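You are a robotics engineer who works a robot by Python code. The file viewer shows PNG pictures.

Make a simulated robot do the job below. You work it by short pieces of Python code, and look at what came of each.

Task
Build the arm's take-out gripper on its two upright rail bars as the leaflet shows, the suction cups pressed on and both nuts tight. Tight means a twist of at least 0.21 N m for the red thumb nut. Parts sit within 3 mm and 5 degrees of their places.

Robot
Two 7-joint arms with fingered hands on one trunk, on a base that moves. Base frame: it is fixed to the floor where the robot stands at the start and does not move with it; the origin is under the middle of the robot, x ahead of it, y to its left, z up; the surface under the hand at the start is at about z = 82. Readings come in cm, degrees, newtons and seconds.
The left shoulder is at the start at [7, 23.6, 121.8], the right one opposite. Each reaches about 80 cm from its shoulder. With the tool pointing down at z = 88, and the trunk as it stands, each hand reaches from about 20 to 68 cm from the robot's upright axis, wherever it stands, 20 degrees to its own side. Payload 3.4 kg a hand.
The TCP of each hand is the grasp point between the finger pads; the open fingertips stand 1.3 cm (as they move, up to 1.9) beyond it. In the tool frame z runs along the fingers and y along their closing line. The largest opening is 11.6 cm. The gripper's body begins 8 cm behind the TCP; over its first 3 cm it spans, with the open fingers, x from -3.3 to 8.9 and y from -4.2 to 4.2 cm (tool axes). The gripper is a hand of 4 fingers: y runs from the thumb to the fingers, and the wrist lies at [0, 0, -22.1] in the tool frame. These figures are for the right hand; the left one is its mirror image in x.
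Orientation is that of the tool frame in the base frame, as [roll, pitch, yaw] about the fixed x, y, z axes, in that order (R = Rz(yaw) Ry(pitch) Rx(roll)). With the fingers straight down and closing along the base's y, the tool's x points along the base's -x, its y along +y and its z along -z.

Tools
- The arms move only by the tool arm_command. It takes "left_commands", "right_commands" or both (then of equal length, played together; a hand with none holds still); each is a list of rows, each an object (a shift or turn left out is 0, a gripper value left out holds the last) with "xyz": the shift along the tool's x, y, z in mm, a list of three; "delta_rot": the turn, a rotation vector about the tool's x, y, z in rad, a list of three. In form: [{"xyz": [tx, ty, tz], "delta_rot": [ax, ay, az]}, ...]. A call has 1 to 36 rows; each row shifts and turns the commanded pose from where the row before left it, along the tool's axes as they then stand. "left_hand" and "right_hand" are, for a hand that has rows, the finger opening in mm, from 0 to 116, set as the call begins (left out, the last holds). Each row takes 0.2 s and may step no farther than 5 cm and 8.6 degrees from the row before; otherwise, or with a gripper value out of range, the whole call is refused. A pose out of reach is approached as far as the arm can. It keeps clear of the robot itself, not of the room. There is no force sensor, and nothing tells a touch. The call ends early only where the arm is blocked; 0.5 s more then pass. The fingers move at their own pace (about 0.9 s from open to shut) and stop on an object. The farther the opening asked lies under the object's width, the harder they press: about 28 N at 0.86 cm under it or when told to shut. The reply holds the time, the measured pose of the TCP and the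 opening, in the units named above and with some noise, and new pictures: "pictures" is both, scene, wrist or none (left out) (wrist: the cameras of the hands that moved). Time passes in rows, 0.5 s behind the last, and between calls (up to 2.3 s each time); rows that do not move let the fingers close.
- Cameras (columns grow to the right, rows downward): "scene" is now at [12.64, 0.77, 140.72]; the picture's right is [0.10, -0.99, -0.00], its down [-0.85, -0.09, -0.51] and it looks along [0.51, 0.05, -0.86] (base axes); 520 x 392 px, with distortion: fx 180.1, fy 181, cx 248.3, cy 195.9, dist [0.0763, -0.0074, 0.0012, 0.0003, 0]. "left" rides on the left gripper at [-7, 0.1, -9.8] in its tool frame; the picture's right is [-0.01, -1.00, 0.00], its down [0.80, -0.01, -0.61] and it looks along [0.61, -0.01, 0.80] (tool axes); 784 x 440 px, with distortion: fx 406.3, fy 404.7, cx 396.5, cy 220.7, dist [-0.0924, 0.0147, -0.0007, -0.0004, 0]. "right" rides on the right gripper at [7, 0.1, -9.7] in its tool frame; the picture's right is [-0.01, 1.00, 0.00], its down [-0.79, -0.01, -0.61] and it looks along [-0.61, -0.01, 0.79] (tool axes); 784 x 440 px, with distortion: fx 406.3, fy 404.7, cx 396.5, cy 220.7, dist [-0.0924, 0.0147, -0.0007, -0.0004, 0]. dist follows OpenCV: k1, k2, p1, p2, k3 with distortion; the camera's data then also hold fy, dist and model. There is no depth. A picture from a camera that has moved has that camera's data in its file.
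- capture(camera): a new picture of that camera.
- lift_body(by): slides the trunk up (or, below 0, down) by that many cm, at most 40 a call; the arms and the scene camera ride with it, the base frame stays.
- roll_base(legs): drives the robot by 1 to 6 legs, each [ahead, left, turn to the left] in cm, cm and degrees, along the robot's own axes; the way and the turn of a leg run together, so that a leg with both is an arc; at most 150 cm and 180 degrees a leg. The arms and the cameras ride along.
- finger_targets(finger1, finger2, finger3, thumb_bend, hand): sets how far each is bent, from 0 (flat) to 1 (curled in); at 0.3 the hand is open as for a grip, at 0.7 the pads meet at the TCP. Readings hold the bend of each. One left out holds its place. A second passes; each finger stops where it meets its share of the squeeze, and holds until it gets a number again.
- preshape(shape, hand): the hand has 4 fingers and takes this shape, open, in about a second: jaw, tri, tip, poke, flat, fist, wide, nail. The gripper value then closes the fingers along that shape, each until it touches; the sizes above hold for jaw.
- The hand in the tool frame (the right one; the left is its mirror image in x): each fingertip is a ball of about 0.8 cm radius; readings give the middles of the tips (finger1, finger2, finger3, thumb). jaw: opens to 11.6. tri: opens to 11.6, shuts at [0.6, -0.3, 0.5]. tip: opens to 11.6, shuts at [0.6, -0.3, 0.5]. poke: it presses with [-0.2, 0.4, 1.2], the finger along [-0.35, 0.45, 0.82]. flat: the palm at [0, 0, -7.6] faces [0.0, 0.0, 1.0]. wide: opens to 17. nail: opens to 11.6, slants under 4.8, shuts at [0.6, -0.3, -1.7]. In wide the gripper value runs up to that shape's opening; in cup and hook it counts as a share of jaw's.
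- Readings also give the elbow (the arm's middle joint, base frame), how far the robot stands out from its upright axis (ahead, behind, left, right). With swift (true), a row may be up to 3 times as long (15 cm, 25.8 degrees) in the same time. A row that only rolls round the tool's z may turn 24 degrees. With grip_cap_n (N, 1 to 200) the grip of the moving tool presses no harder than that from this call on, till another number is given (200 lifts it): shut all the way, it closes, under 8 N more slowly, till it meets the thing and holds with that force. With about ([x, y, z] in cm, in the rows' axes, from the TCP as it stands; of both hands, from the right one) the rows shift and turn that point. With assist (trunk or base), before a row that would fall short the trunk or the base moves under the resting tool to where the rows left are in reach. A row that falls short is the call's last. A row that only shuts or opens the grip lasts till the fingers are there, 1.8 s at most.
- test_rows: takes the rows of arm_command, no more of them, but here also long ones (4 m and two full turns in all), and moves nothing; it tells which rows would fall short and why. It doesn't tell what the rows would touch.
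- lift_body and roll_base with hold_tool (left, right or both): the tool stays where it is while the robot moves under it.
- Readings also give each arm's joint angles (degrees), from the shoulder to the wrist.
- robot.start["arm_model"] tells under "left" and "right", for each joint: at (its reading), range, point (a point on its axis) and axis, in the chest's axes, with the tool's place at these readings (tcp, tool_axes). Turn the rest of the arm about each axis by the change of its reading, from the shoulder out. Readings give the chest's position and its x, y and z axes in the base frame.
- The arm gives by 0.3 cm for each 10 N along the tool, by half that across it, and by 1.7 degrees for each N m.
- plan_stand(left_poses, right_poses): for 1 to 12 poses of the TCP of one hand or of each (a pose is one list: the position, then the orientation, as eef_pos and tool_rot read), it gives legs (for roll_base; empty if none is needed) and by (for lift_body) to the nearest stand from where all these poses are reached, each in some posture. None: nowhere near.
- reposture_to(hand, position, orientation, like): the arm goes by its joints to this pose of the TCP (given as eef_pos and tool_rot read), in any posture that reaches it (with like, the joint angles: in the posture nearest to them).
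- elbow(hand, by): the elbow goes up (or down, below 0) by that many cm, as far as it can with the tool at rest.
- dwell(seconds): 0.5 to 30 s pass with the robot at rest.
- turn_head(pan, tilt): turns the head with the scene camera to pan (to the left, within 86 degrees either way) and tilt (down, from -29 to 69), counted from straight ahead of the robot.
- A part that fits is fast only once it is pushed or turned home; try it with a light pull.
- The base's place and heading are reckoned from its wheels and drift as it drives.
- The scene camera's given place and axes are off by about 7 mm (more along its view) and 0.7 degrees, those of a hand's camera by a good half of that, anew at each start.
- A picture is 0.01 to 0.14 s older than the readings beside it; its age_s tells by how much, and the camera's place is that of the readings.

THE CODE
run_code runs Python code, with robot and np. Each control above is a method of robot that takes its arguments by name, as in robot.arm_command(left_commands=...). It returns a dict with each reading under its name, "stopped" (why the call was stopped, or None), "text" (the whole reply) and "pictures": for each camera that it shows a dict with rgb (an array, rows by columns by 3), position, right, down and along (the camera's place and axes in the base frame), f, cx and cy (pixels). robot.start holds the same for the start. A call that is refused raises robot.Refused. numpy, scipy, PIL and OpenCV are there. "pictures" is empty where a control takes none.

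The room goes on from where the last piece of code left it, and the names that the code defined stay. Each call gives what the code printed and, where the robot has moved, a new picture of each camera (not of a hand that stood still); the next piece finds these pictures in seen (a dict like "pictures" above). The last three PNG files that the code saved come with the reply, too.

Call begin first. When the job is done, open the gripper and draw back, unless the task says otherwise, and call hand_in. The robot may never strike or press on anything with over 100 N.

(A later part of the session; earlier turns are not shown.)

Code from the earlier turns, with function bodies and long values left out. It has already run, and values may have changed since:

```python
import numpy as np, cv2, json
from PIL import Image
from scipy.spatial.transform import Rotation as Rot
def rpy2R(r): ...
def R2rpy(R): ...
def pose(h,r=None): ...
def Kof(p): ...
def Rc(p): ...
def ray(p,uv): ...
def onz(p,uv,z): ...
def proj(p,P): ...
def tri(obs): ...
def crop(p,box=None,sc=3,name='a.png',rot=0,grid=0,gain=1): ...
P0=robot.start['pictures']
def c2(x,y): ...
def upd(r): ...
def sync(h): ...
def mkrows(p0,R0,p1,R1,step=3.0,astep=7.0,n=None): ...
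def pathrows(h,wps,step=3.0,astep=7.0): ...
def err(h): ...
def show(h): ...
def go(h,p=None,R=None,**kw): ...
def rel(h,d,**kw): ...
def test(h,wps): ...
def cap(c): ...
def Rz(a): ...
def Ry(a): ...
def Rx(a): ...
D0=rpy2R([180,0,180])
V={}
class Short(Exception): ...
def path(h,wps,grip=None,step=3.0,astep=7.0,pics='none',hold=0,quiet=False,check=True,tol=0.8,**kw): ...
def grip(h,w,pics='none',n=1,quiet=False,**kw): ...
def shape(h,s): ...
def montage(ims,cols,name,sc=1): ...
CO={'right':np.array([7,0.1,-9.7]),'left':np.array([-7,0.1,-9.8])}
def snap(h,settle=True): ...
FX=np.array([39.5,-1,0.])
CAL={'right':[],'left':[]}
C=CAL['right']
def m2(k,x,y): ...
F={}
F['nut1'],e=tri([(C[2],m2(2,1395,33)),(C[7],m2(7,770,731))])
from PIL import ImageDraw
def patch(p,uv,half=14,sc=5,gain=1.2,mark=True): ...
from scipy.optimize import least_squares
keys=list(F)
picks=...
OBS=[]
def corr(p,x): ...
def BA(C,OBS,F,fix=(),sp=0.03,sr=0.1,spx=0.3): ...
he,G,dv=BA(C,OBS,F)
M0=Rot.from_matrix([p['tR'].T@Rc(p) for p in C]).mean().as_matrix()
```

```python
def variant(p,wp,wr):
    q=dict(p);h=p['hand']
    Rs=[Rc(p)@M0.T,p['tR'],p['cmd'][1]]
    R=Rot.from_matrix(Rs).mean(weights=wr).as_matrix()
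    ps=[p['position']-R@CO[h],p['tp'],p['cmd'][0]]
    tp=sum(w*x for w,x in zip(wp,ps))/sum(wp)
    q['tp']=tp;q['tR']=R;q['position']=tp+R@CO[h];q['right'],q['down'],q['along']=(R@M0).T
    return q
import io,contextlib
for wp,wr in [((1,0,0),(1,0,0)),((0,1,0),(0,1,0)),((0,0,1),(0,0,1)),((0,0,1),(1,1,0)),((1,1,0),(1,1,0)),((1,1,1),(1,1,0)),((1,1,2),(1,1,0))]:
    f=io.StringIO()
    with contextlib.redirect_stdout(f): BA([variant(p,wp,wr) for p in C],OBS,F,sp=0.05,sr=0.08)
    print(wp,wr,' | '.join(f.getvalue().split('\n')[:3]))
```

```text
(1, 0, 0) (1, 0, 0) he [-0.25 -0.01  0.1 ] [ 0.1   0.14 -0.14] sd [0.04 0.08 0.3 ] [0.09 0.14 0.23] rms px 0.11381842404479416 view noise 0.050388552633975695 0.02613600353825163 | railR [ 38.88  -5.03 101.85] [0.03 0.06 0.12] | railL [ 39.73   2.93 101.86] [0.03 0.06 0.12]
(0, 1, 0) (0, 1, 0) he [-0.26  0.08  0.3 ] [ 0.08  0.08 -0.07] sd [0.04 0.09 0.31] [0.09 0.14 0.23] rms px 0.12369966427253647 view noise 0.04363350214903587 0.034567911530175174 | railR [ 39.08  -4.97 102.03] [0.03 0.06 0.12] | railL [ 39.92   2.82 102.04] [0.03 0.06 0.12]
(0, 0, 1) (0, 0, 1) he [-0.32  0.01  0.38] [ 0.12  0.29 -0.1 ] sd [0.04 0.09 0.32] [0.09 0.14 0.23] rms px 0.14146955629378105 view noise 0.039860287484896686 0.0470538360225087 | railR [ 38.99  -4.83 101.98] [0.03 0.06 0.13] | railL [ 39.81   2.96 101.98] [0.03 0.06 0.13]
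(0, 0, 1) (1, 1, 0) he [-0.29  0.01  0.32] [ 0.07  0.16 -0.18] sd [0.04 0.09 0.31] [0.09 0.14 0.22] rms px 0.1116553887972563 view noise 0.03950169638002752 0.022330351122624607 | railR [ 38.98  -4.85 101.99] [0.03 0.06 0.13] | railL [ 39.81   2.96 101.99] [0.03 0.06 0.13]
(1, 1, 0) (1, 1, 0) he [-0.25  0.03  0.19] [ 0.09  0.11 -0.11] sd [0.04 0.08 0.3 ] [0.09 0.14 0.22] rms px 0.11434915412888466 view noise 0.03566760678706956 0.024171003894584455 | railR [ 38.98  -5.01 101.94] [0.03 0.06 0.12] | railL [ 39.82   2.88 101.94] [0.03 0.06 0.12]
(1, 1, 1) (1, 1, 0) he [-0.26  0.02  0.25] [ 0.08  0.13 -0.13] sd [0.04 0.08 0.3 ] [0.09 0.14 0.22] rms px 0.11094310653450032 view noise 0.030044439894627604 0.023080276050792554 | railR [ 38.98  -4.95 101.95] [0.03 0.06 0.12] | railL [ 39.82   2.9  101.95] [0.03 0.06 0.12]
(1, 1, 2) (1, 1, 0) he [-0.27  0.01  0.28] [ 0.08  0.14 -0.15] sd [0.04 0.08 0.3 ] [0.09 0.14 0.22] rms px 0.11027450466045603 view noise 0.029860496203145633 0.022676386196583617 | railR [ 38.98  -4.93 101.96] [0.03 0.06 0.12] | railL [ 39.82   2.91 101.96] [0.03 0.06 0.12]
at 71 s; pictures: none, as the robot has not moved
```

```python
Cv=[variant(p,(1,1,1),(1,1,0)) for p in C]
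he,G,dv=BA(Cv,OBS,F,sp=0.035,sr=0.07)
def toolcam(h,he_,M):
    p=dict(P0[h]);p['position']=CO[h].copy();p['right'],p['down'],p['along']=M.T;return corr(p,he_)
tc=toolcam('right',he,M0);print(tc['position'],M0)
def sphere_sil(p,c,r,n=48):
    d=c-p['position'];L=np.linalg.norm(d);d/=L
    u=np.cross(d,Rc(p)[:,0]);u/=np.linalg.norm(u);v=np.cross(d,u)
    a=np.linspace(0,2*np.pi,n,endpoint=False);rr=r*np.sqrt(1-r*r/L/L)
    return c-d*r*r/L+rr*(np.outer(np.cos(a),u)+np.outer(np.sin(a),v))
def overlay(p,curves,box=None,sc=3,name='a.png',gain=1.3,rot=0,col=(255,0,255),dots=True,grid=0):
    box=[int(round(b)) for b in (box or (0,0,p['rgb'].shape[1],p['rgb'].shape[0]))]
    im=crop(p,box,sc,None,gain=gain,grid=grid);d=ImageDraw.Draw(im)
    for c in curves:
        uv=np.atleast_2d(proj(p,c) if np.shape(c)[-1]==3 else c);xy=(uv-box[:2]+.5)*sc
        if dots:
            for x,y in xy: d.ellipse([x-1,y-1,x+1,y+1],fill=col)
        else: d.line([tuple(a) for a in xy],fill=col)
    if rot: im=im.rotate(rot,expand=True)
    if name: im.save(name)
    return im
tips=np.mean([p['tips'] for p in C],0);print(tips)
tc['rgb']=C[5]['rgb']
overlay(tc,[sphere_sil(tc,t,0.8) for t in tips],box=(110,100,690,290),sc=2.7,gain=1.8)
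```

```text
he [-0.26  0.02  0.27] [ 0.1   0.13 -0.13] sd [0.04 0.07 0.24] [0.08 0.13 0.21] rms px 0.13024967944066612 view noise 0.025478522396673323 0.022755484946623633
railR [ 38.98  -4.95 101.95] [0.03 0.05 0.09]
railL [ 39.82   2.9  101.95] [0.02 0.05 0.09]
bFR [34.45 -6.37 83.62] [0.08 0.07 0.25]
bFL [35.68  5.24 83.55] [0.06 0.09 0.26]
bBL [44.4   4.38 83.34] [0.11 0.12 0.5 ]
bBR [43.07 -7.25 83.83] [0.05 0.08 0.26]
nut1 [30.17  5.84 83.61] [0.13 0.1  0.24]
[ 6.82 -0.16 -9.5 ] [[-0.01 -0.79 -0.61]
 [ 1.   -0.01 -0.01]
 [ 0.   -0.61  0.79]]
[[ 1.87  6.52  0.49]
 [-1.99  6.57  0.52]
 [-1.94 -6.5   0.5 ]
 [ 1.93 -6.58  0.5 ]]
at 71 s; pictures: a.png
```

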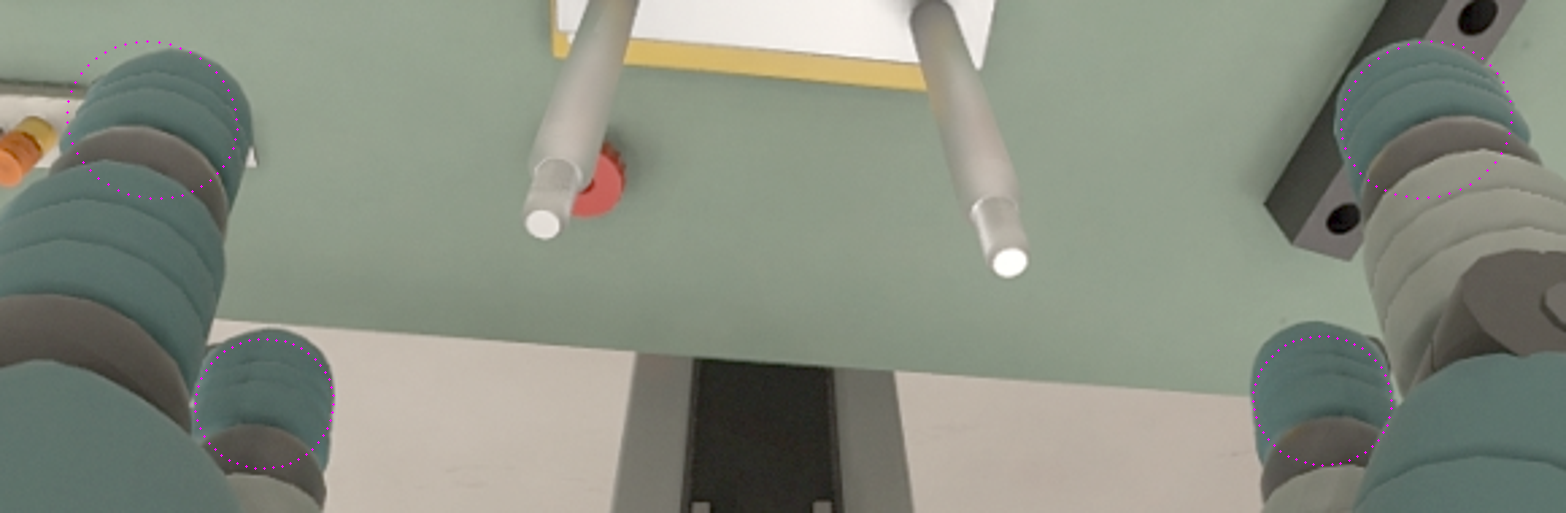

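```python
HE={'right':he.copy()};MM={'right':M0.copy()};F.update(G)
go('right',[42,-30,110],Rz(30)@D0)
go('left',[40,25,110],D0)
for yaw,tilt,off,z in [(0,0,3,108),(-35,0,4,108),(30,12,1,108),(75,15,0,107),(100,0,3,107),(135,0,3,107),(165,-10,2,107),(160,14,-1,108)]:
    # yaw 0: camera on the far side
    R=Rz(yaw)@Ry(-tilt)@D0
    p=FX+Rz(yaw)@np.array([off,0,0]); p[2]=z
    try:
        go('left',p,R,astep=8,quiet=True); CAL['left'].append(snap('left')); show('left')
    except Short as e: print(yaw,e)
go('left',[42,25,110],Rz(160)@D0)
MM['left']=Rot.from_matrix([p['tR'].T@Rc(p) for p in CAL['left']]).mean().as_matrix()
def variant(p,wp=(1,1,1),wr=(1,1,0)):
    q=dict(p);h=p['hand'];M0=MM[h]
    R=Rot.from_matrix([Rc(p)@M0.T,p['tR'],p['cmd'][1]]).mean(weights=wr).as_matrix()
    ps=[p['position']-R@CO[h],p['tp'],p['cmd'][0]]
    tp=sum(w*x for w,x in zip(wp,ps))/sum(wp)
    q['tp']=tp;q['tR']=R;q['position']=tp+R@CO[h];q['right'],q['down'],q['along']=(R@M0).T
    return q
CL=[variant(p) for p in CAL['left']]
montage([patch(p,proj(p,F[k]),half=16) for k in keys for p in CL],len(CL),'a.png')
```

```text
right t 73.5 pos [42.0, -30.36, 110.14] rot [179.9, -0.1, -149.9] w 11.57 err [ 0.   -0.36  0.14] [0.04 0.14 0.1 ] q [125.3, 69.7, -112.1, 112.9, -74.8, 95.8, 101.5]
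left t 75.3 pos [39.82, 25.06, 110.17] rot [-180.0, -0.1, 180.0] w 11.59 err [-0.18  0.06  0.17] [-0.   0.1  0. ] q [99.2, 66.6, -81.9, 119.7, -78.4, 102.4, -35.2]
left t 78.2 pos [42.49, -0.99, 107.84] rot [-180.0, -0.1, 180.0] w 11.59 err [-0.01  0.01 -0.16] [-0.   0.1  0. ] q [98.5, 15.7, -85.2, 94.0, -81.3, 96.4, -10.8]
left t 81.1 pos [42.68, -3.43, 108.04] rot [-179.9, 0.1, 145.3] w 11.59 err [-0.1  -0.14  0.04] [-0.14 -0.02  0.3 ] q [97.5, 10.9, -83.9, 89.7, -82.7, 97.2, -45.0]
left t 84.0 pos [40.23, -0.46, 108.14] rot [179.8, 12.3, -150.1] w 11.59 err [-0.14  0.04  0.14] [ 0.32 -0.16 -0.06] q [104.0, 14.5, -88.9, 104.7, -86.5, 97.1, 29.6]
left t 86.3 pos [39.48, -0.91, 107.17] rot [-179.8, 15.3, -104.9] w 11.59 err [-0.02  0.09  0.17] [ 0.24 -0.26  0.05] q [107.6, 6.3, -94.9, 94.8, -77.8, 100.2, 72.0]
left t 88.3 pos [38.8, 1.87, 107.02] rot [179.9, 0.2, -80.2] w 11.59 err [-0.18 -0.08  0.02] [ 0.18  0.13 -0.2 ] q [104.9, 23.4, -91.8, 107.2, -75.7, 90.1, 93.4]
left t 90.3 pos [37.26, 1.34, 107.04] rot [-179.7, 0.1, -45.0] w 11.59 err [-0.12  0.22  0.04] [ 0.28 -0.14 -0.  ] q [109.0, 22.3, -94.7, 109.4, -72.8, 87.0, 130.8]
left t 92.3 pos [37.34, -0.46, 107.0] rot [180.0, -10.1, -15.0] w 11.59 err [-0.23  0.02  0.  ] [-0.03 -0.1   0.  ] q [113.1, 21.5, -96.9, 115.6, -79.8, 80.3, 167.9]
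left t 94.2 pos [40.42, -1.23, 108.1] rot [179.7, 13.9, -20.3] w 11.59 err [-0.02  0.11  0.1 ] [-0.31  0.01 -0.23] q [106.4, 9.4, -95.5, 83.0, -62.6, 97.5, 143.0]
left t 97.3 pos [42.0, 25.21, 109.93] rot [-179.9, 0.0, -20.2] w 11.59 err [ 0.    0.21 -0.07] [ 0.09 -0.03 -0.2 ] q [112.1, 63.8, -96.4, 114.7, -75.6, 98.0, 121.2]
at 97 s; pictures: scene, right, left, a.png
```

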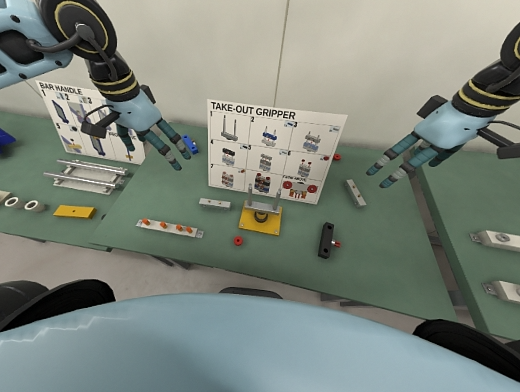

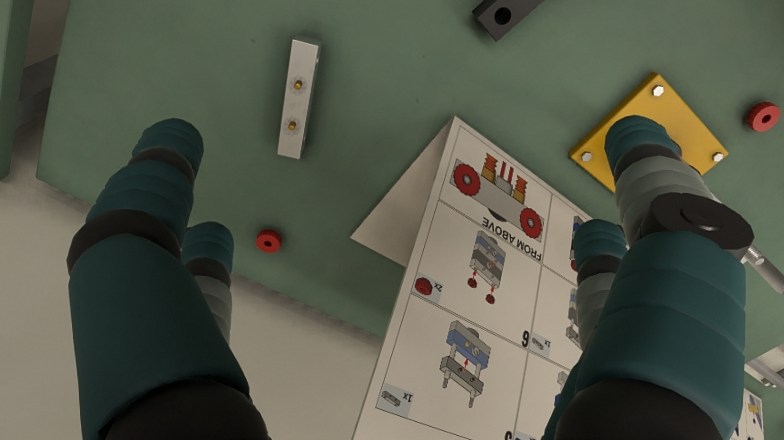

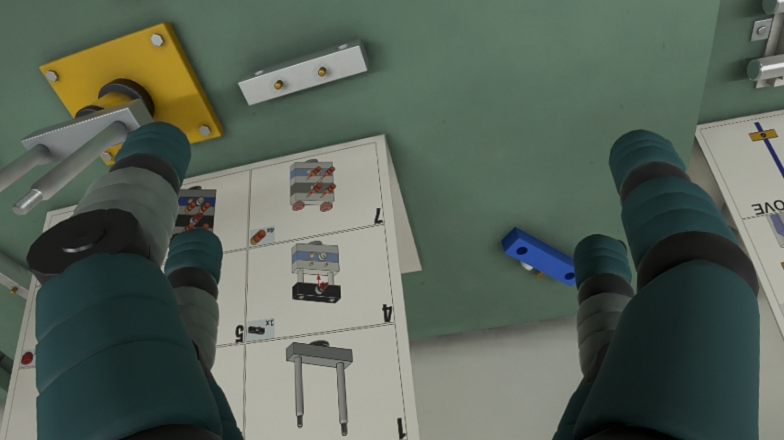

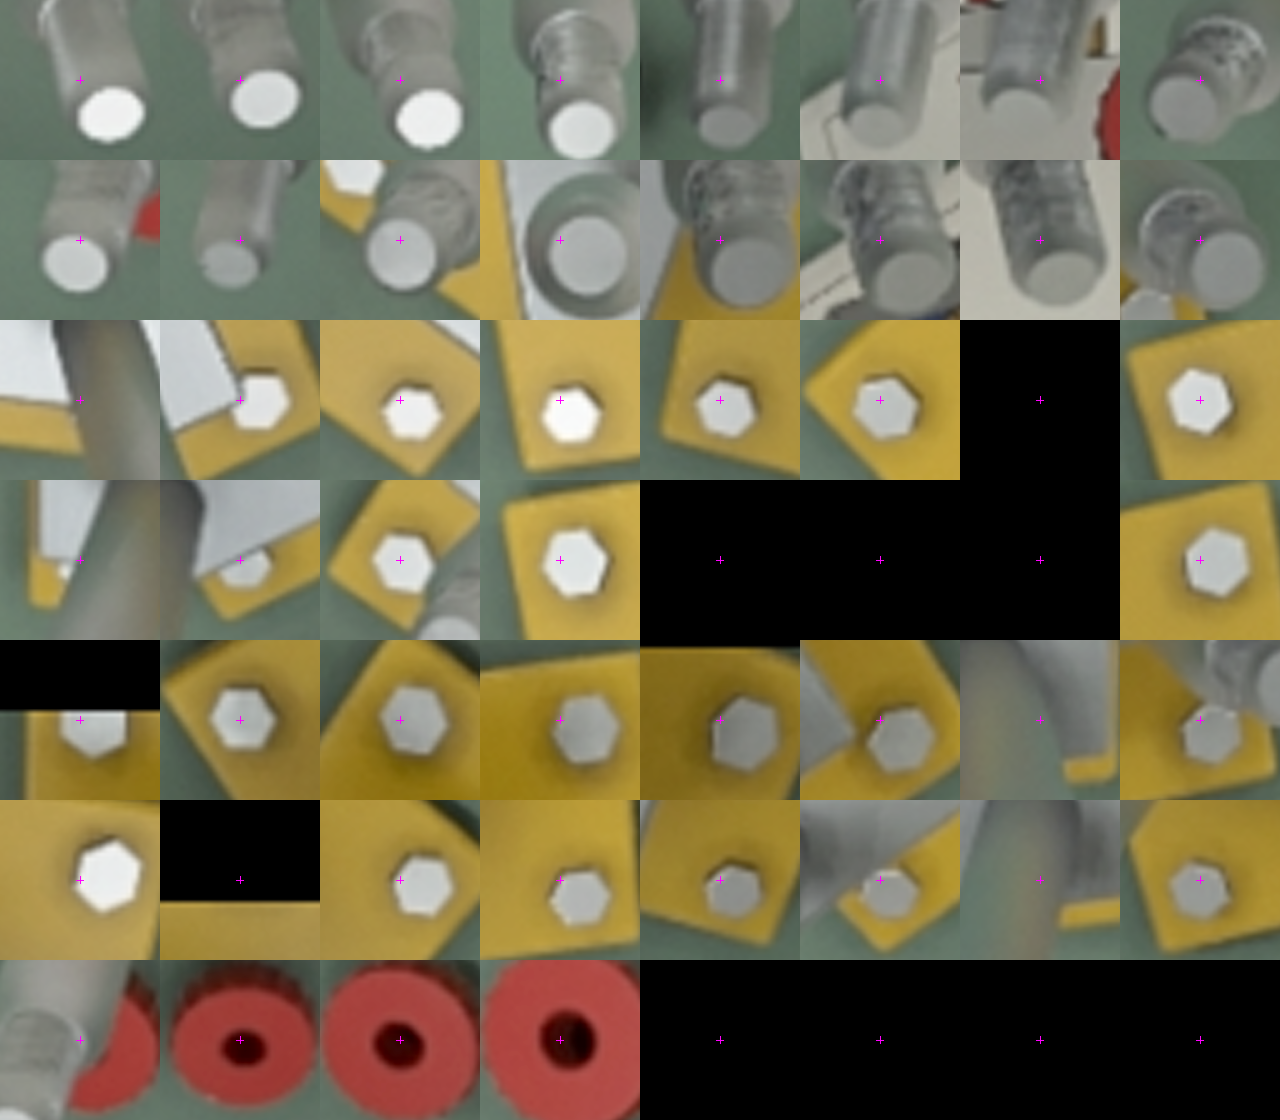

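```python
picksL={'railR':{0:(111,114),1:(265,99),2:(429,119),3:(582,130),4:(726,128),5:(875,125),6:(1020,115),7:(1183,108)},
'railL':{0:(76,263),1:(230,264),2:(402,254),3:(588,256),4:(747,272),5:(910,282),6:(1062,279),7:(1227,270)},
'bFR':{1:(260,402),2:(412,413),3:(571,414),4:(726,409),5:(886,408),7:(1199,401)},
'bFL':{2:(403,563),3:(575,564),7:(1217,563)},
'bBL':{1:(243,718),2:(414,720),3:(586,729),4:(745,734),5:(901,739),7:(1212,733)},
'bBR':{0:(108,876),2:(423,885),3:(581,898),4:(733,891),7:(1199,890)},
'nut1':{1:(244,1048),2:(399,1045),3:(568,1040)}}
OBSL=[]
for i,k in enumerate(keys):
    for v,(x,y) in picksL[k].items(): OBSL.append((k,v,proj(CL[v],F[k])+np.array([x-v*160-80,y-i*160-80])/5))
heL,GL,_=BA(CL,OBSL,F,sp=0.035,sr=0.07)
def BA2(C,OBS,F,sp=0.035,sr=0.07,spx=0.3):
    keys=list(F);n=len(C)
    def unpack(x): return {'right':x[:6],'left':x[6:12]},{k:x[12+3*i:15+3*i] for i,k in enumerate(keys)},x[12+3*len(keys):].reshape(n,6)
    def res(x,raw=False):
        he,G,dv=unpack(x);cs=[]
        for p,d in zip(C,dv):
            q=corr(p,he[p['hand']]);dR=Rot.from_rotvec(d[3:]).as_matrix()
            q['position']=p['tp']+d[:3]+dR@(q['position']-p['tp'])
            for a in('right','down','along'): q[a]=dR@q[a]
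            cs.append(q)
        r=np.array([proj(cs[v],G[k])-uv for k,v,uv in OBS])
        if raw: return r
        zb=np.array([G[k][2] for k in keys if k[0]=='b'])
        return np.concatenate([r.ravel()/spx,dv[:,:3].ravel()/sp,dv[:,3:].ravel()/np.radians(sr),x[:3]/.25,x[6:9]/.25,x[3:6]/np.radians(.3),x[9:12]/np.radians(.3),(zb-zb.mean())/.01])
    s=least_squares(res,np.concatenate([np.zeros(12)]+[F[k] for k in keys]+[np.zeros(6*n)]))
    he,G,dv=unpack(s.x);sd=np.sqrt(np.diag(np.linalg.inv(s.jac.T@s.jac)))
    for h in he: print(h,he[h][:3],np.degrees(he[h][3:]))
    print(sd[:12],res(s.x,True).std(),dv[:,:3].std(),np.degrees(dv[:,3:].std()));print(G)
    return he,G
HE,G=BA2(Cv+CL,OBS+[(k,v+len(Cv),uv) for k,v,uv in OBSL],F)
F.update(G)
tc=toolcam('left',HE['left'],MM['left']);tc['rgb']=CL[0]['rgb'];print(tc['position'])
overlay(tc,[sphere_sil(tc,t,0.8) for t in np.mean([p['tips'] for p in CL],0)],box=(110,100,690,300),sc=2.7,gain=1.8)
```

```text
he [-0.03 -0.34  0.57] [-0.14 -0.09 -0.49] sd [0.04 0.08 0.28] [0.09 0.13 0.21] rms px 0.10647897655328686 view noise 0.01869828405827624 0.0264070827820026
railR [ 39.04  -5.04 102.01] [0.03 0.06 0.11]
railL [ 39.89   2.86 102.02] [0.02 0.06 0.11]
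bFR [34.52 -6.44 83.72] [0.09 0.08 0.27]
bFL [35.77  5.15 83.86] [0.07 0.1  0.32]
bBL [44.4   4.26 83.74] [0.07 0.08 0.27]
bBR [43.17 -7.38 83.66] [0.06 0.1  0.28]
nut1 [30.26  5.78 83.78] [0.16 0.11 0.31]
right [-0.26  0.05  0.02] [ 0.06  0.08 -0.05]
left [-0.04 -0.34  0.49] [-0.1  -0.12 -0.44]
[0.02 0.04 0.13 0.   0.   0.   0.02 0.04 0.13 0.   0.   0.  ] 0.14135530465623472 0.032950299074402466 0.028415820633095893
{'railR': array([ 38.99,  -5.02, 102.  ]), 'railL': array([ 39.85,   2.91, 102.01]), 'bFR': array([34.44, -6.43, 83.56]), 'bFL': array([35.69,  5.25, 83.56]), 'bBL': array([44.4 ,  4.33, 83.56]), 'bBR': array([43.15, -7.36, 83.56]), 'nut1': array([30.13,  5.89, 83.53])}
[-6.97  0.14 -9.2 ]
at 97 s; pictures: a.png
```

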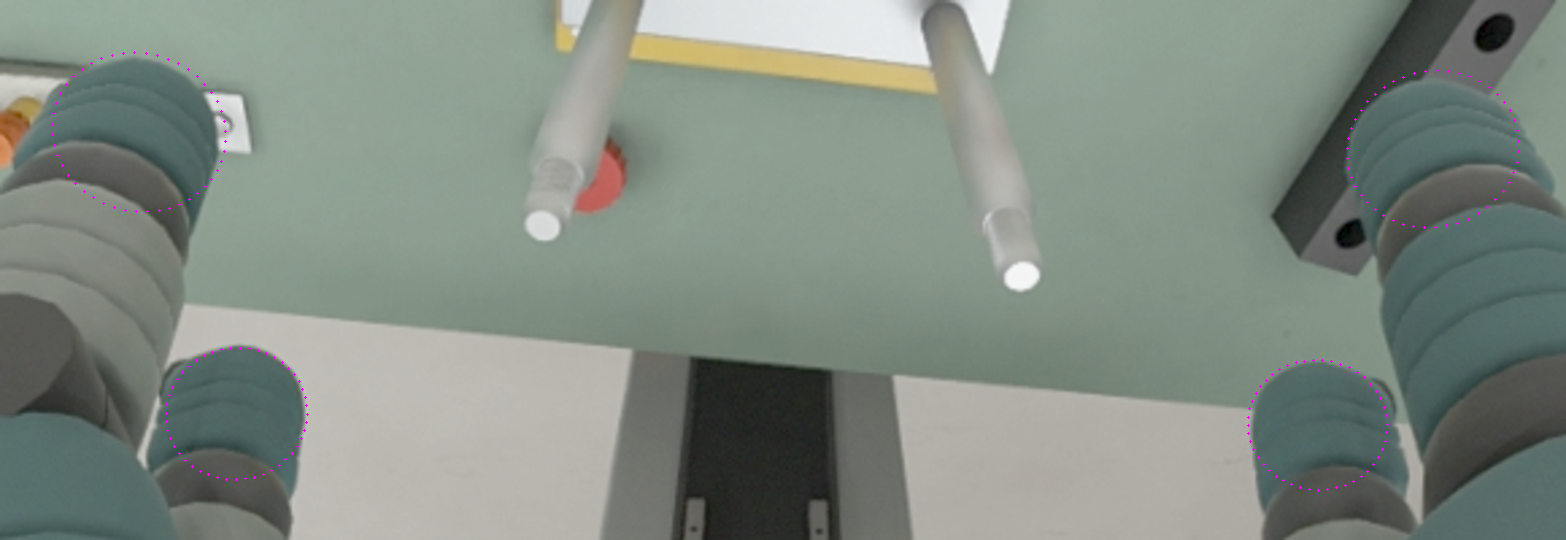

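```python
from scipy.ndimage import map_coordinates,gaussian_filter
def calib(p,wp=(1,1,1)):
    q=variant(p,wp); q=corr(q,HE[p['hand']]); q['raw']=p; return q
def look(h,contact=False,settle=True):
    return calib(snap(h,settle),(1,1,0) if contact else (1,1,1))
VS=[calib(p) for p in CAL['right']+CAL['left']]
def seg(a,b,n=12,m=0.08):
    t=np.linspace(m,1-m,n)[:,None];a=np.array(a,float);b=np.array(b,float)
    return a+(b-a)*t,np.tile((b-a)/np.linalg.norm(b-a),(n,1))
def circ(c,R,r,n=24,a0=0,a1=360):
    a=np.radians(np.linspace(a0,a1,n,endpoint=(a1-a0<360)))
    return c+r*(np.outer(np.cos(a),R[:,0])+np.outer(np.sin(a),R[:,1])),np.outer(-np.sin(a),R[:,0])+np.outer(np.cos(a),R[:,1])
def boxedges(c,R,d,cam,n=10,skip_bottom=False):
    out=[];h=np.array(d)/2
    o=R.T@(cam-c)
    for ax in range(3):
        i,j=[k for k in range(3) if k!=ax]
        for si in(-1,1):
            for sj in(-1,1):
                a=np.zeros(3);a[i]=si*h[i];a[j]=sj*h[j];b=a.copy();a[ax]=-h[ax];b[ax]=h[ax]
                vis=(si*o[i]>h[i]+.3) or (sj*o[j]>h[j]+.3)
                P,T=seg(c+R@a,c+R@b,int(max(3,n*d[ax]/4)))
                if skip_bottom and max(a[2],b[2])<0: vis=False
                out.append((P,T,vis))
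    return out
def cylsil(a,b,r,cam,n=8):
    a=np.array(a,float);b=np.array(b,float);ax=(b-a)/np.linalg.norm(b-a);v=cam-a;v-=ax*(v@ax);L=np.linalg.norm(v);v/=L;w=np.cross(ax,v)
    s=min(r/L,.9);return [seg(a+r*(s*v+k*np.sqrt(1-s*s)*w),b+r*(s*v+k*np.sqrt(1-s*s)*w),n)+(True,) for k in(-1,1)]
def fimg(p):
    if 'fi' not in p: p['fi']=gaussian_filter(np.sqrt(p['rgb'].astype(float))*16,(.6,.6,0))
    return p['fi']
def esearch(p,P,T,w,thr=2.5):
    uv=np.atleast_2d(proj(p,P));t=np.atleast_2d(proj(p,P+.01*T))-uv;t/=np.linalg.norm(t,axis=1)[:,None]+1e-12;nr=np.c_[-t[:,1],t[:,0]]
    s=np.arange(-w-.5,w+.51,.25);I=fimg(p);pr=0
    for k in(-1,0,1):
        xy=uv[:,None]+nr[:,None]*s[None,:,None]+t[:,None]*k*.8
        pr=pr+np.stack([map_coordinates(I[...,c],[xy[...,1],xy[...,0]],order=1,mode='nearest') for c in range(3)],-1)/3
    g=np.linalg.norm(pr[:,4:]-pr[:,:-4],axis=-1);s=s[2:-2]
    gw=g*np.exp(-(s/w)**2/2);k=gw.argmax(1);ii=np.arange(len(k))
    wt=np.clip(g-0.7*g[ii,k][:,None],0,None)*(np.abs(s[None]-s[k][:,None])<=1.5)
    off=(wt*s).sum(1)/(wt.sum(1)+1e-9)
    ok=(g[ii,k]>thr)&(k>0)&(k<len(s)-1)&(uv[:,0]>2)&(uv[:,0]<p['rgb'].shape[1]-3)&(uv[:,1]>2)&(uv[:,1]<p['rgb'].shape[0]-3)
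    if p.get('mask') is not None:
        q=np.clip(uv.round().astype(int),0,[p['rgb'].shape[1]-1,p['rgb'].shape[0]-1]);ok&=~p['mask'][q[:,1],q[:,0]]
    return uv+nr*off[:,None],nr,ok
def flat(cs): return np.vstack([c[0] for c in cs]),np.vstack([c[1] for c in cs]),np.concatenate([np.full(len(c[0]),c[2] if len(c)>2 else True) for c in cs])
def efit(model,x0,views,ws=(6,4,2.5,2,1.5),free=None,prior=None,thr=2.5,quiet=False):
    x=np.array(x0,float);free=list(range(len(x))) if free is None else list(free);xp=x.copy()
    for w in ws:
        tg=[]
        for p in views:
            P,T,vis=flat(model(x,p));q,nr,ok=esearch(p,P,T,w,thr);tg.append((q,nr,ok&vis))
        def res(z):
            y=x.copy();y[free]=z;o=[]
            for p,(q,nr,ok) in zip(views,tg):
                P,_,_=flat(model(y,p));o.append(((proj(p,P)-q)*nr).sum(1)[ok])
            if prior is not None: o.append(((y-xp)/np.array(prior))[free])
            return np.concatenate(o)
        s=least_squares(res,x[free],loss='cauchy',f_scale=max(.5,w/4),diff_step=None,x_scale='jac');x[free]=s.x
    if not quiet: print('fit',x,'n',len(s.fun),'med',round(np.median(np.abs(s.fun)),2))
    return x
def mshow(model,x,p,sc=4,pad=15,name=None,gain=1.3,size=None,rot=0):
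    P,T,vis=flat(model(x,p));uv=proj(p,P[vis]);lo=np.maximum(uv.min(0)-pad,0);hi=np.minimum(uv.max(0)+pad,p['rgb'].shape[1::-1])
    if size: sc=size/max(hi-lo)
    return overlay(p,[P[vis]],box=list(lo)+list(hi),sc=sc,name=name,gain=gain,rot=rot)
YAW=-6.15;RF=Rz(YAW);FC=(F['railR']+F['railL'])/2
def m_cross(x,p): return boxedges(np.array([x[0],x[1],x[2]-x[6]/2]),Rz(x[3]),x[4:7],p['position'],n=5)
b,_=tri([(VS[0],(345,90)),(VS[5],(486,104))]);print(b)
xc=efit(m_cross,[FC[0],FC[1],91.5,YAW,2.5,11,1.8],VS)
montage([mshow(m_cross,xc,VS[i],size=380) for i in(0,3,5,7)],4,'a.png')
```

```text
[39.   -5.93 90.72]
Traceback (most recent call last):
  File "code19", line 70, in <module>
    xc=efit(m_cross,[FC[0],FC[1],91.5,YAW,2.5,11,1.8],VS)
  File "code19", line 60, in efit
    s=least_squares(res,x[free],loss='cauchy',f_scale=max(.5,w/4),diff_step=None,x_scale='jac');x[free]=s.x
  File "code19", line 57, in res
    P,_,_=flat(model(y,p));o.append(((proj(p,P)-q)*nr).sum(1)[ok])
                                      ~~~~~~~~~^~
ValueError: operands could not be broadcast together with shapes (88,2) (76,2)
at 97 s; pictures: none, as the robot has not moved
```

```python
def boxedges(c,R,d,cam,n=(4,16,4),skip_bottom=False):
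    out=[];h=np.array(d)/2;o=R.T@(cam-c)
    for ax in range(3):
        i,j=[k for k in range(3) if k!=ax]
        for si in(-1,1):
            for sj in(-1,1):
                a=np.zeros(3);a[i]=si*h[i];a[j]=sj*h[j];b=a.copy();a[ax]=-h[ax];b[ax]=h[ax]
                vis=(si*o[i]>h[i]+.3) or (sj*o[j]>h[j]+.3)
                P,T=seg(c+R@a,c+R@b,n[ax],m=.12 if n[ax]<8 else .04)
                if skip_bottom and P[:,2].max()<c[2]-.3 and np.ptp(P[:,2])<.5: vis=False
                out.append((P,T,vis))
    return out
def m_cross(x,p): return boxedges(np.array([x[0],x[1],x[2]-x[6]/2]),Rz(x[3]),x[4:7],p['position'])
xc=efit(m_cross,[FC[0],FC[1],91.2,YAW,2.5,11,1.8],VS)
def m_rails(x,p):
    # x: r_thread, r_rail, z_shoulder(top of thick part), r_top
    o=[]
    for k in('railR','railL'):
        t=F[k];o+=cylsil(t-[0,0,.2],t-[0,0,1.2],x[0],p['position'],5)+cylsil(t-[0,0,2.6],t-[0,0,10],x[1],p['position'],10)+[circ(t,np.eye(3),x[2],12)+(True,)]
    return o
xr=efit(m_rails,[.3,.5,.25],VS,ws=(3,2,1.5))
montage([mshow(lambda x,p:m_cross(xc,p)+m_rails(xr,p),xc,VS[i],size=500) for i in(0,5,17)],3,'a.png')
```

```text
fit [39.44 -1.03 90.95 -5.97  2.42 11.03  2.13] n 1068 med 0.62
fit [0.39 0.6  0.28] n 1466 med 0.56
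at 97 s; pictures: a.png
```

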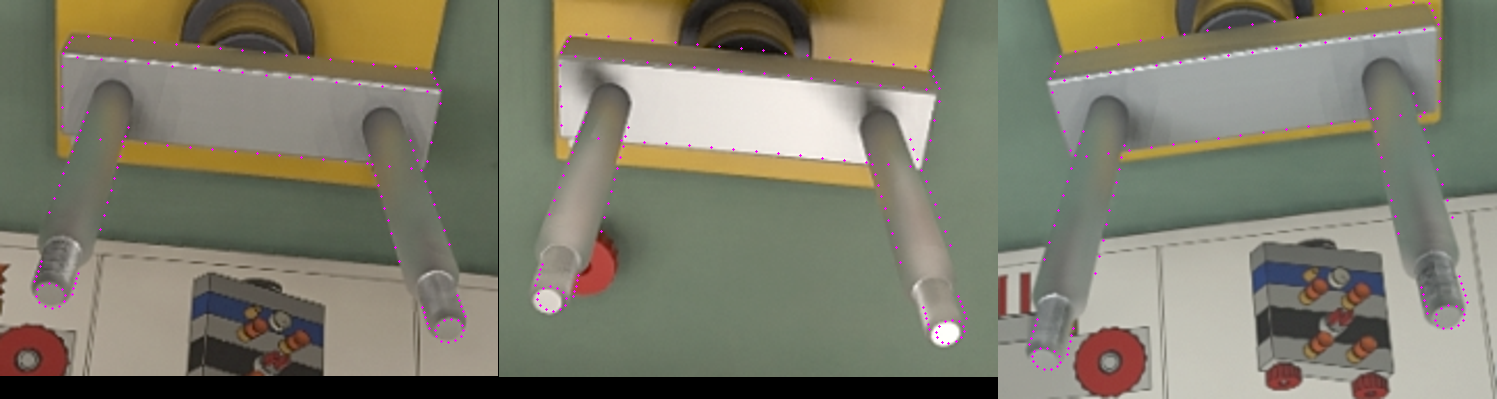

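```python
VL=look('left');VR=look('right')
def lite(p,h):
    q=dict(p);q['hand']=h;return corr(q,HE[h])
vblk=lite(V['blk1'],'right');vcup=lite(V['cups1'],'left');vf1=lite(V['f1'],'right')
def vis_views(P,views,m=20):
    o=[]
    for p in views:
        uv=np.atleast_2d(proj(p,P));d=(np.atleast_2d(P)-p['position'])@Rc(p)[:,2]
        if (d>3).all() and (uv[:,0]>m).all() and (uv[:,0]<784-m).all() and (uv[:,1]>5).all() and (uv[:,1]<435).all() and (((uv[:,1]<112)|((uv[:,0]>240)&(uv[:,0]<570)))).all(): o.append(p)
    return o
ALL=VS+[VL,VR,vblk,vcup,vf1]
# grey bar on its back: x: cx,cy,ztop,yaw,thick,len,depth,nipple y,nipple h, nipple r, hole r
def m_back(x,p):
    R=Rz(x[3]);c=np.array([x[0],x[1],x[2]-x[6]/2]);cam=p['position']
    o=boxedges(c,R,x[4:7],cam)
    for s in(-1,1):
        b=c+R@[0,s*x[7],x[6]/2];o+=[circ(b+[0,0,x[8]],R,x[9],10)+(True,)]
        for sx in(-1,1):
            hc=c+R@[sx*x[4]/2,s*4,0];o+=[circ(hc,R[:,[1,2,0]],x[10],12)+((cam-hc)@R[:,0]*sx>6,)]
    return o
a=onz(VL,(247,104),84.5);b=onz(VL,(368,69),84.5);print(a,b)
a=onz(VL,(242,93),84.5);b=onz(VL,(364,57),84.5);c=(a+b)/2;yaw=np.degrees(np.arctan2(-(b-a)[0],(b-a)[1]));print(c,yaw)
vv=vis_views(c,ALL);print(len(vv))
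gL=efit(m_back,[c[0],c[1],84.5,yaw,1.8,11,2.4,1.8,.8,.25,.62],vv)
montage([mshow(m_back,gL,p,size=380) for p in vv[:12]],4,'a.png')
```

```text
[43.49 10.18 84.5 ] [44.32 21.53 84.5 ]
[42.86 15.94 84.5 ] -4.188731832699429
11
fit [42.72 15.95 84.54 -3.58  2.17 11.17  0.03  1.77  0.46  0.28  0.19] n 1032 med 0.51
at 98 s; pictures: scene, a.png
```

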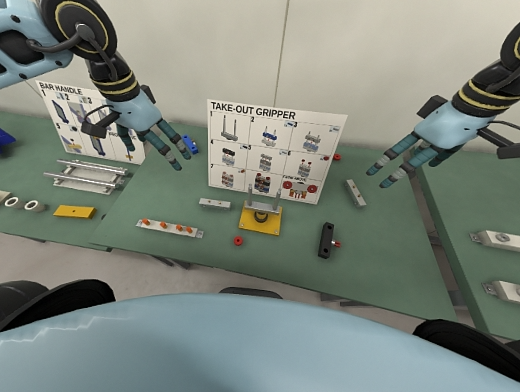

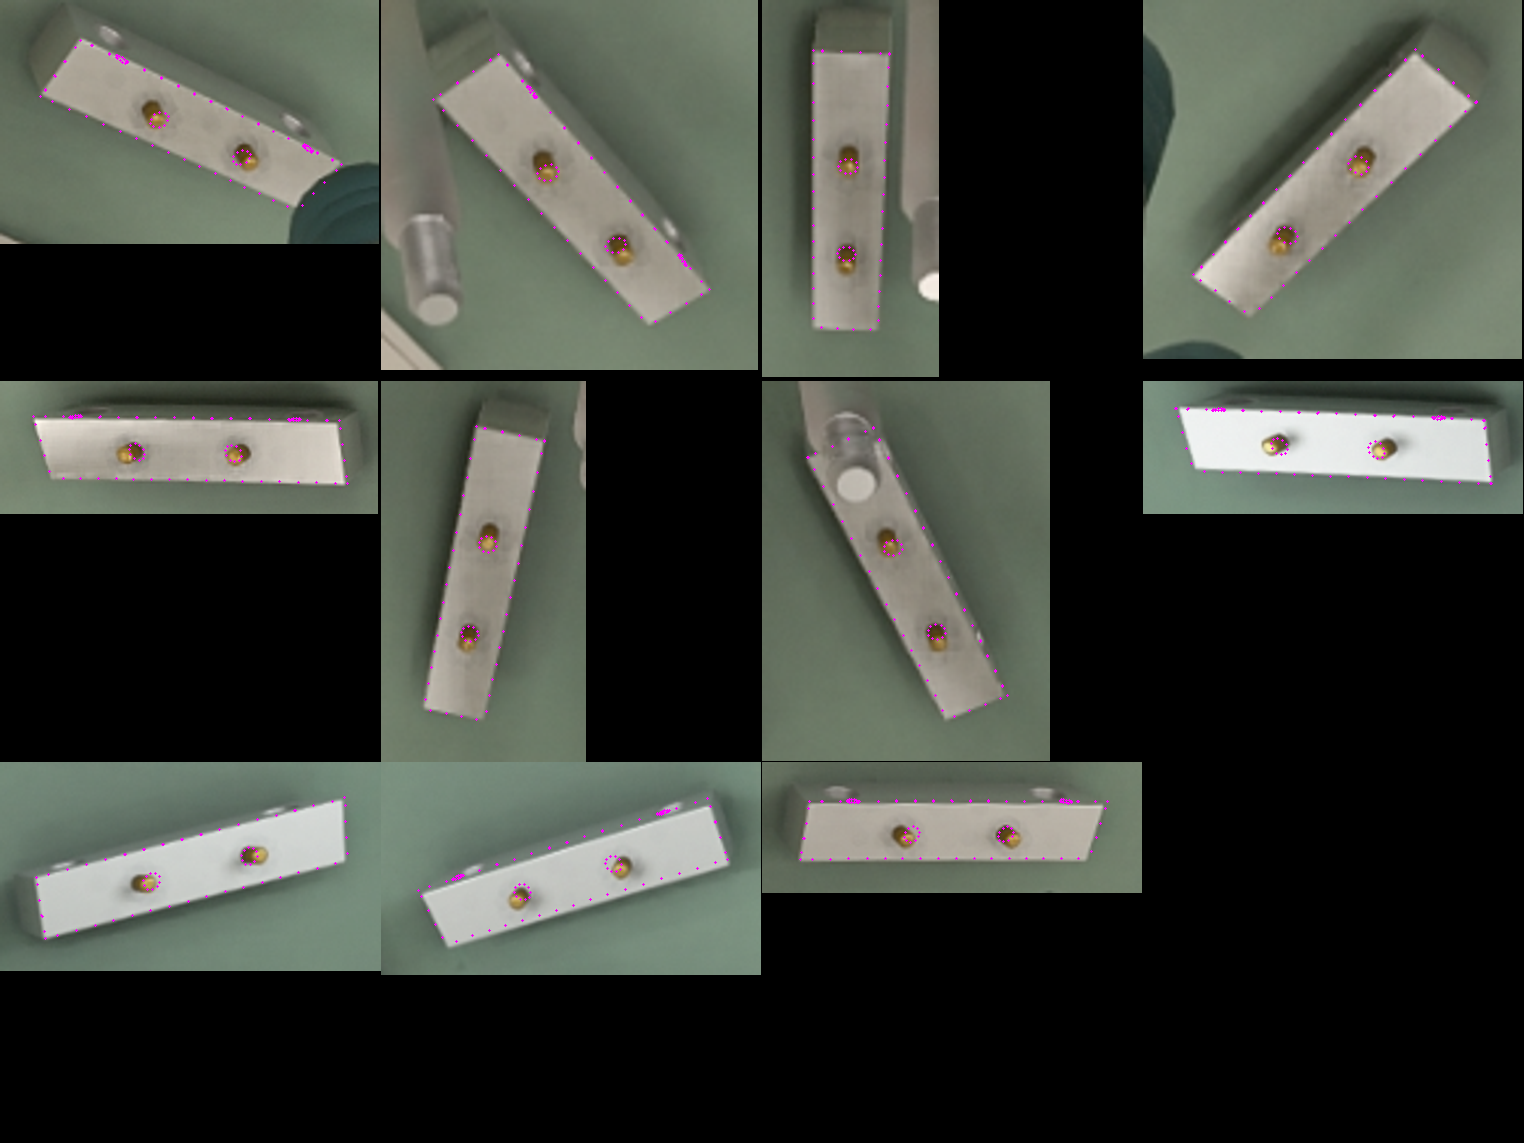

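```python
def m_up(x,p,front=None):
    # upright block: cx,cy,ztop,yaw(front is -x),depth,len,height,hole r
    R=Rz(x[3]);c=np.array([x[0],x[1],x[2]-x[6]/2]);o=boxedges(c,R,x[4:7],p['position'])
    for s in(-1,1): o+=[circ(c+R@[0,4*s,x[6]/2],R,x[7],16)+(True,)]
    return o
for z in (84,84.5,85): 
    a=onz(vblk,(452.5,56.5),z);b=onz(vblk,(381,148),z);print(z,a,b,np.linalg.norm(a-b))
a=onz(vblk,(452.5,56.5),84.7);b=onz(vblk,(381,148),84.7);c=(a+b)/2;yaw=np.degrees(np.arctan2(-(a-b)[0],(a-b)[1]))
vv=[vblk]+vis_views(c,VS+[VR,vf1]);print(len(vv),yaw)
bk=efit(m_up,[c[0],c[1],84.7,yaw,2.4,11,2.6,.65],vv,ws=(4,3,2,1.5))
ims=[mshow(m_up,bk,p,size=380,gain=1.8) for p in vv[:4]]
def m_nut(x,p):
    c=np.array(x[:3]);return [circ(c,np.eye(3),x[3],30)+(True,),circ(c,np.eye(3),x[4],12)+(True,)]
vv=vis_views(F['nut1'],VS)
n1=efit(m_nut,list(F['nut1'])+[1.4,.42],vv,ws=(3,2,1.5))
ims+=[mshow(m_nut,n1,p,size=380) for p in vv[:4]]
montage(ims,4,'a.png')
for nm,u1,u2 in [('c1',(223,185),None),('c2',(339,197),None),('c3',(441.5,206.5),None),('c4',(502.5,214),None)]:
    pass
print(tri([(vcup,(502.5,214)),(VS[10],(699,56))]),tri([(vcup,(441.5,206.5)),(VS[10],(732,70))]))
crop(VS[10],box=(620,10,784,120),sc=8,name='b.png',gain=1.3,grid=10)
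```

```text
84 [ 29.53 -21.32  84.  ] [ 37.48 -23.64  84.  ] 8.284152601433783
84.5 [ 29.43 -21.43  84.5 ] [ 37.24 -23.7   84.5 ] 8.133478529630553
85 [ 29.33 -21.54  85.  ] [ 37.   -23.77  85.  ] 7.982804457827315
8 73.7485658442789
fit [ 33.17 -22.6   84.81  73.76   2.59  11.18   2.9    0.62] n 641 med 0.29
fit [30.13  5.9  83.57  1.42  0.42] n 484 med 0.38
(array([31.92, 22.38, 85.42]), array([0.06, 0.06])) (array([32.34, 25.76, 85.42]), array([0.03, 0.03]))
at 98 s; pictures: a.png, b.png
```

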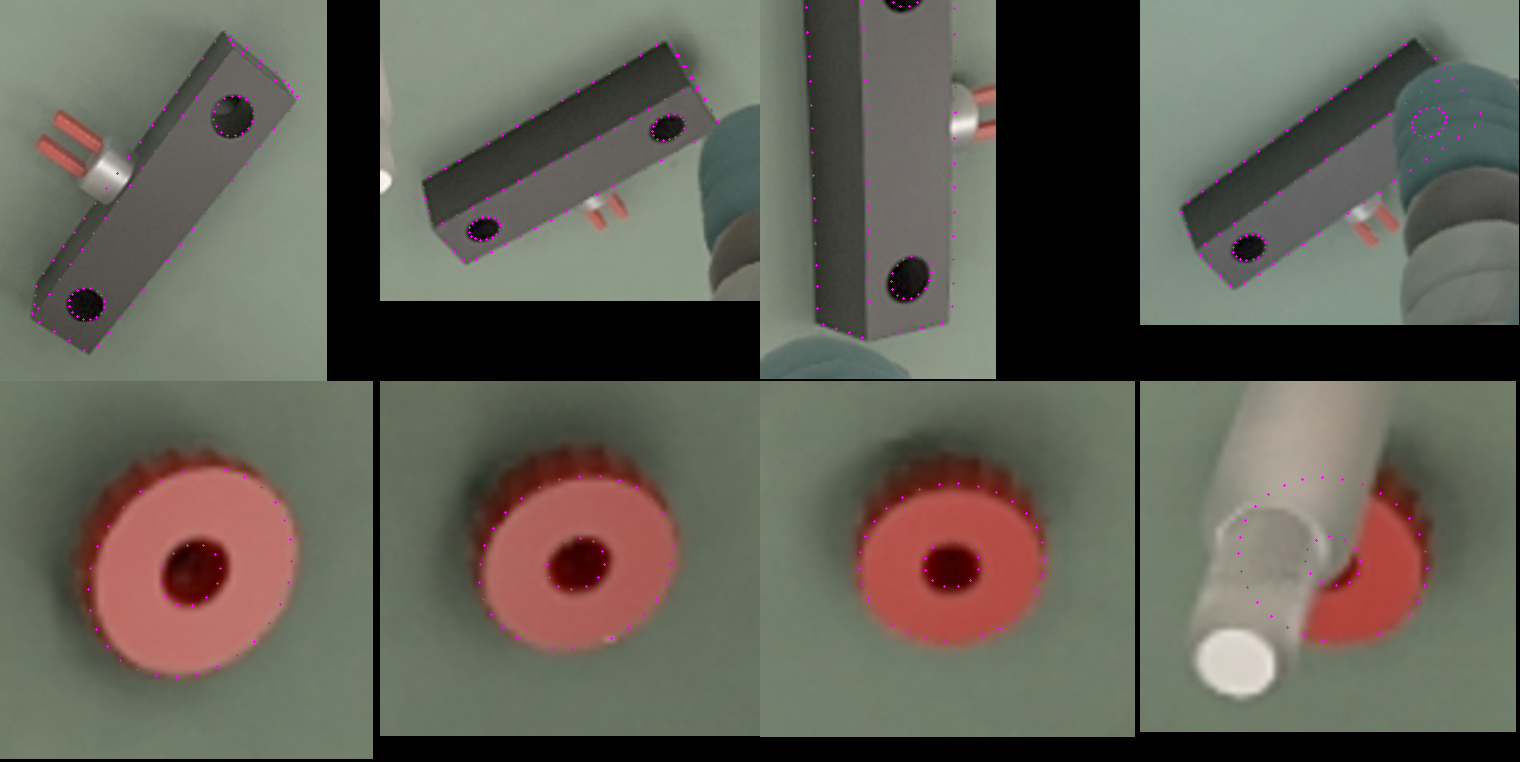

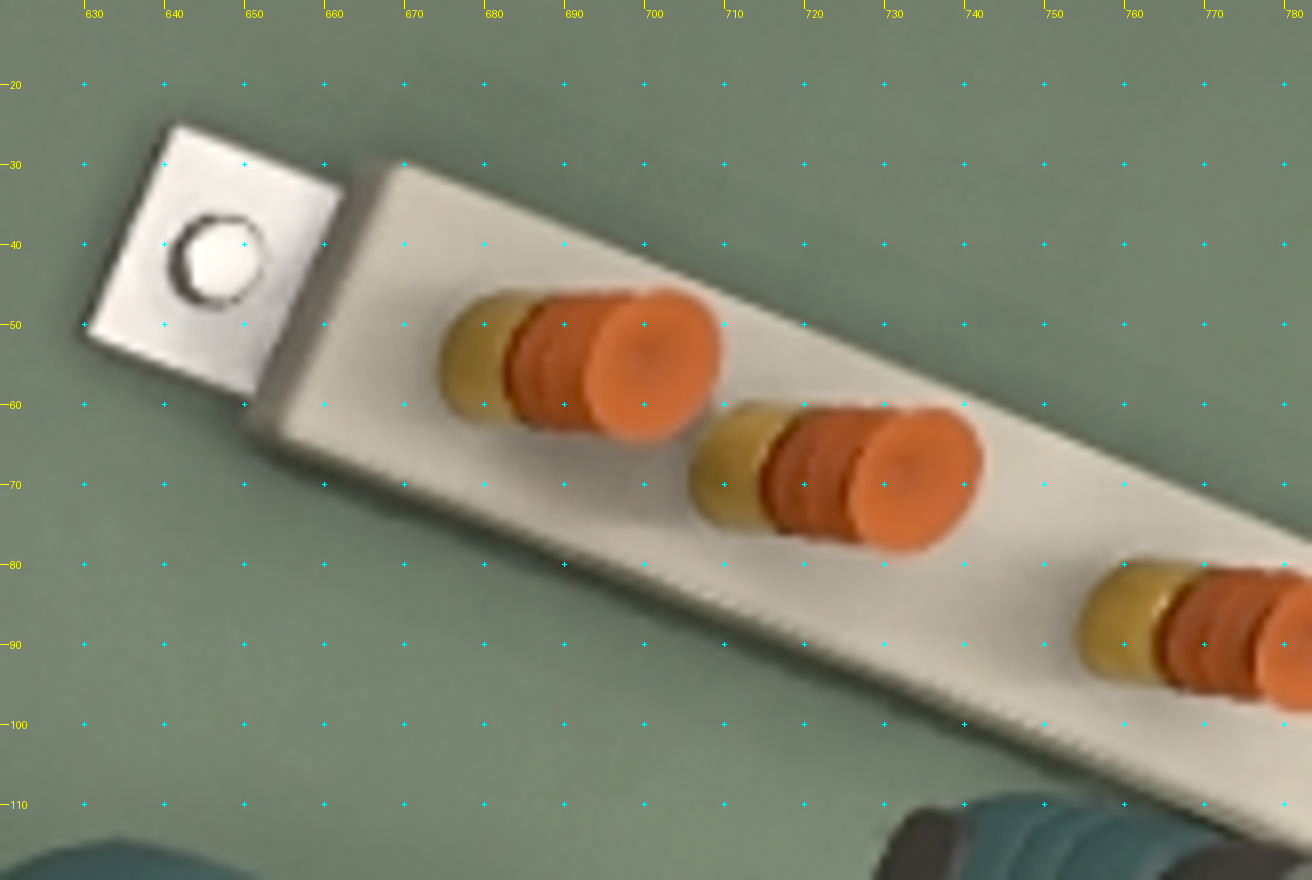

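```python
a=onz(VL,(522,250),84.3);b=onz(VL,(569,275),84.3);print(a,b,np.linalg.norm(a-b))
def aim(h,T,d,yaw,tilt,row=120):
    """tool pose so that the camera sees T at distance d in the given image row; yaw = heading of the camera's view; tilt>0 leans the fingers toward that heading"""
    R=Rz(yaw)@Ry(-tilt)@(D0 if h=='right' else Rz(180)@D0)
    v=MM[h]@np.array([0,(row-220.7)/404.7,1]);v/=np.linalg.norm(v)
    return np.array(T,float)-R@(CO[h]+d*v),R
B=(a+b)/2
for yaw,tilt,d in [(0,15,24),(-20,15,22),(-90,0,22),(90,0,22),(120,-10,22),(60,10,22)]:
    p,R=aim('left',B,d,yaw,tilt);print(yaw,p,test('left',[(p,R)]).split('\n')[0][:230])
```

```text
[69.29 30.62 84.3 ] [75.41 35.55 84.3 ] 7.8550731738111335
0 [66.74 33.09 95.46] every row is in reach
-20 [68.25 34.59 93.89] every row is in reach
-90 [72.36 34.82 94.69] left hand would fall short: row 2 (row 2: the arm is stretched; short by 9.1 cm and 18.0 degrees; no clear posture reaches the last pose from here; it does with the base 20.0 cm ahead and 0.0 to the left; with assist the robot loo
90 [72.34 31.35 94.69] left hand would fall short: row 2 (row 2: the arm is stretched; short by 8.6 cm and 27.0 degrees; no clear posture reaches the last pose from here; it does with the base 20.0 cm ahead and 0.0 to the left; with assist the robot loo
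120 [72.29 33.16 94.83] left hand would fall short: row 3 (row 3: the arm is stretched; short by 8.5 cm and 34.0 degrees; no clear posture reaches the last pose from here; it does with the base 20.0 cm ahead and 0.0 to the left; with assist the robot loo
60 [70.58 30.05 94.23] left hand would fall short: row 2 (row 2: the arm is stretched; short by 4.1 cm and 10.0 degrees; no clear posture reaches the last pose from here; it does with the base 10.0 cm ahead and 0.0 to the left; it does with the tool tur
at 98 s; pictures: scene
```

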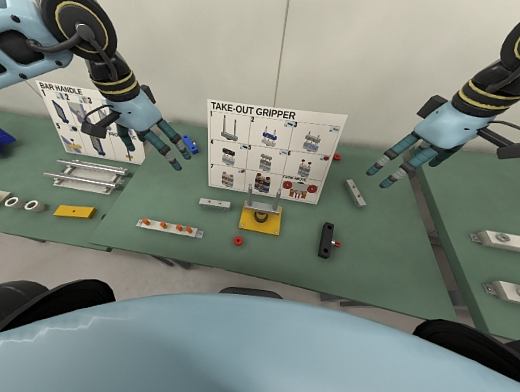

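```python
print(onz(VL,(385,134),82.1),onz(VL,(422,271),82.1))
p,R=aim('left',B,24,0,15)
path('left',[([52,33,104],Rz(175)@D0),(p,R)])
vb1=look('left')
p,R=aim('left',B,22,40,18)
go('left',p,R);vb2=look('left')
ims=[]
for v in(vb1,vb2):
    u=proj(v,B);ims.append(crop(v,(u[0]-110,u[1]-90,u[0]+110,u[1]+90),3.5,None,gain=1.4,grid=20))
montage(ims,2,'a.png')
```

```text
[51.48 20.34 82.1 ] [70.78 18.17 82.1 ]
left t 101.1 pos [66.6, 33.13, 95.61] rot [-179.9, -15.0, 0.1] w 11.59 err [-0.14  0.04  0.15] [0.1  0.   0.13] q [90.1, 36.1, -101.2, 50.4, -86.8, 66.9, 104.9]
left t 103.5 pos [68.63, 29.88, 93.63] rot [180.0, -18.0, 40.1] w 11.59 err [ 0.01 -0.09 -0.02] [-0.  -0.   0.1] q [88.0, 20.6, -105.5, 36.6, -93.6, 69.1, 149.6]
at 104 s; pictures: scene, left, a.png
```

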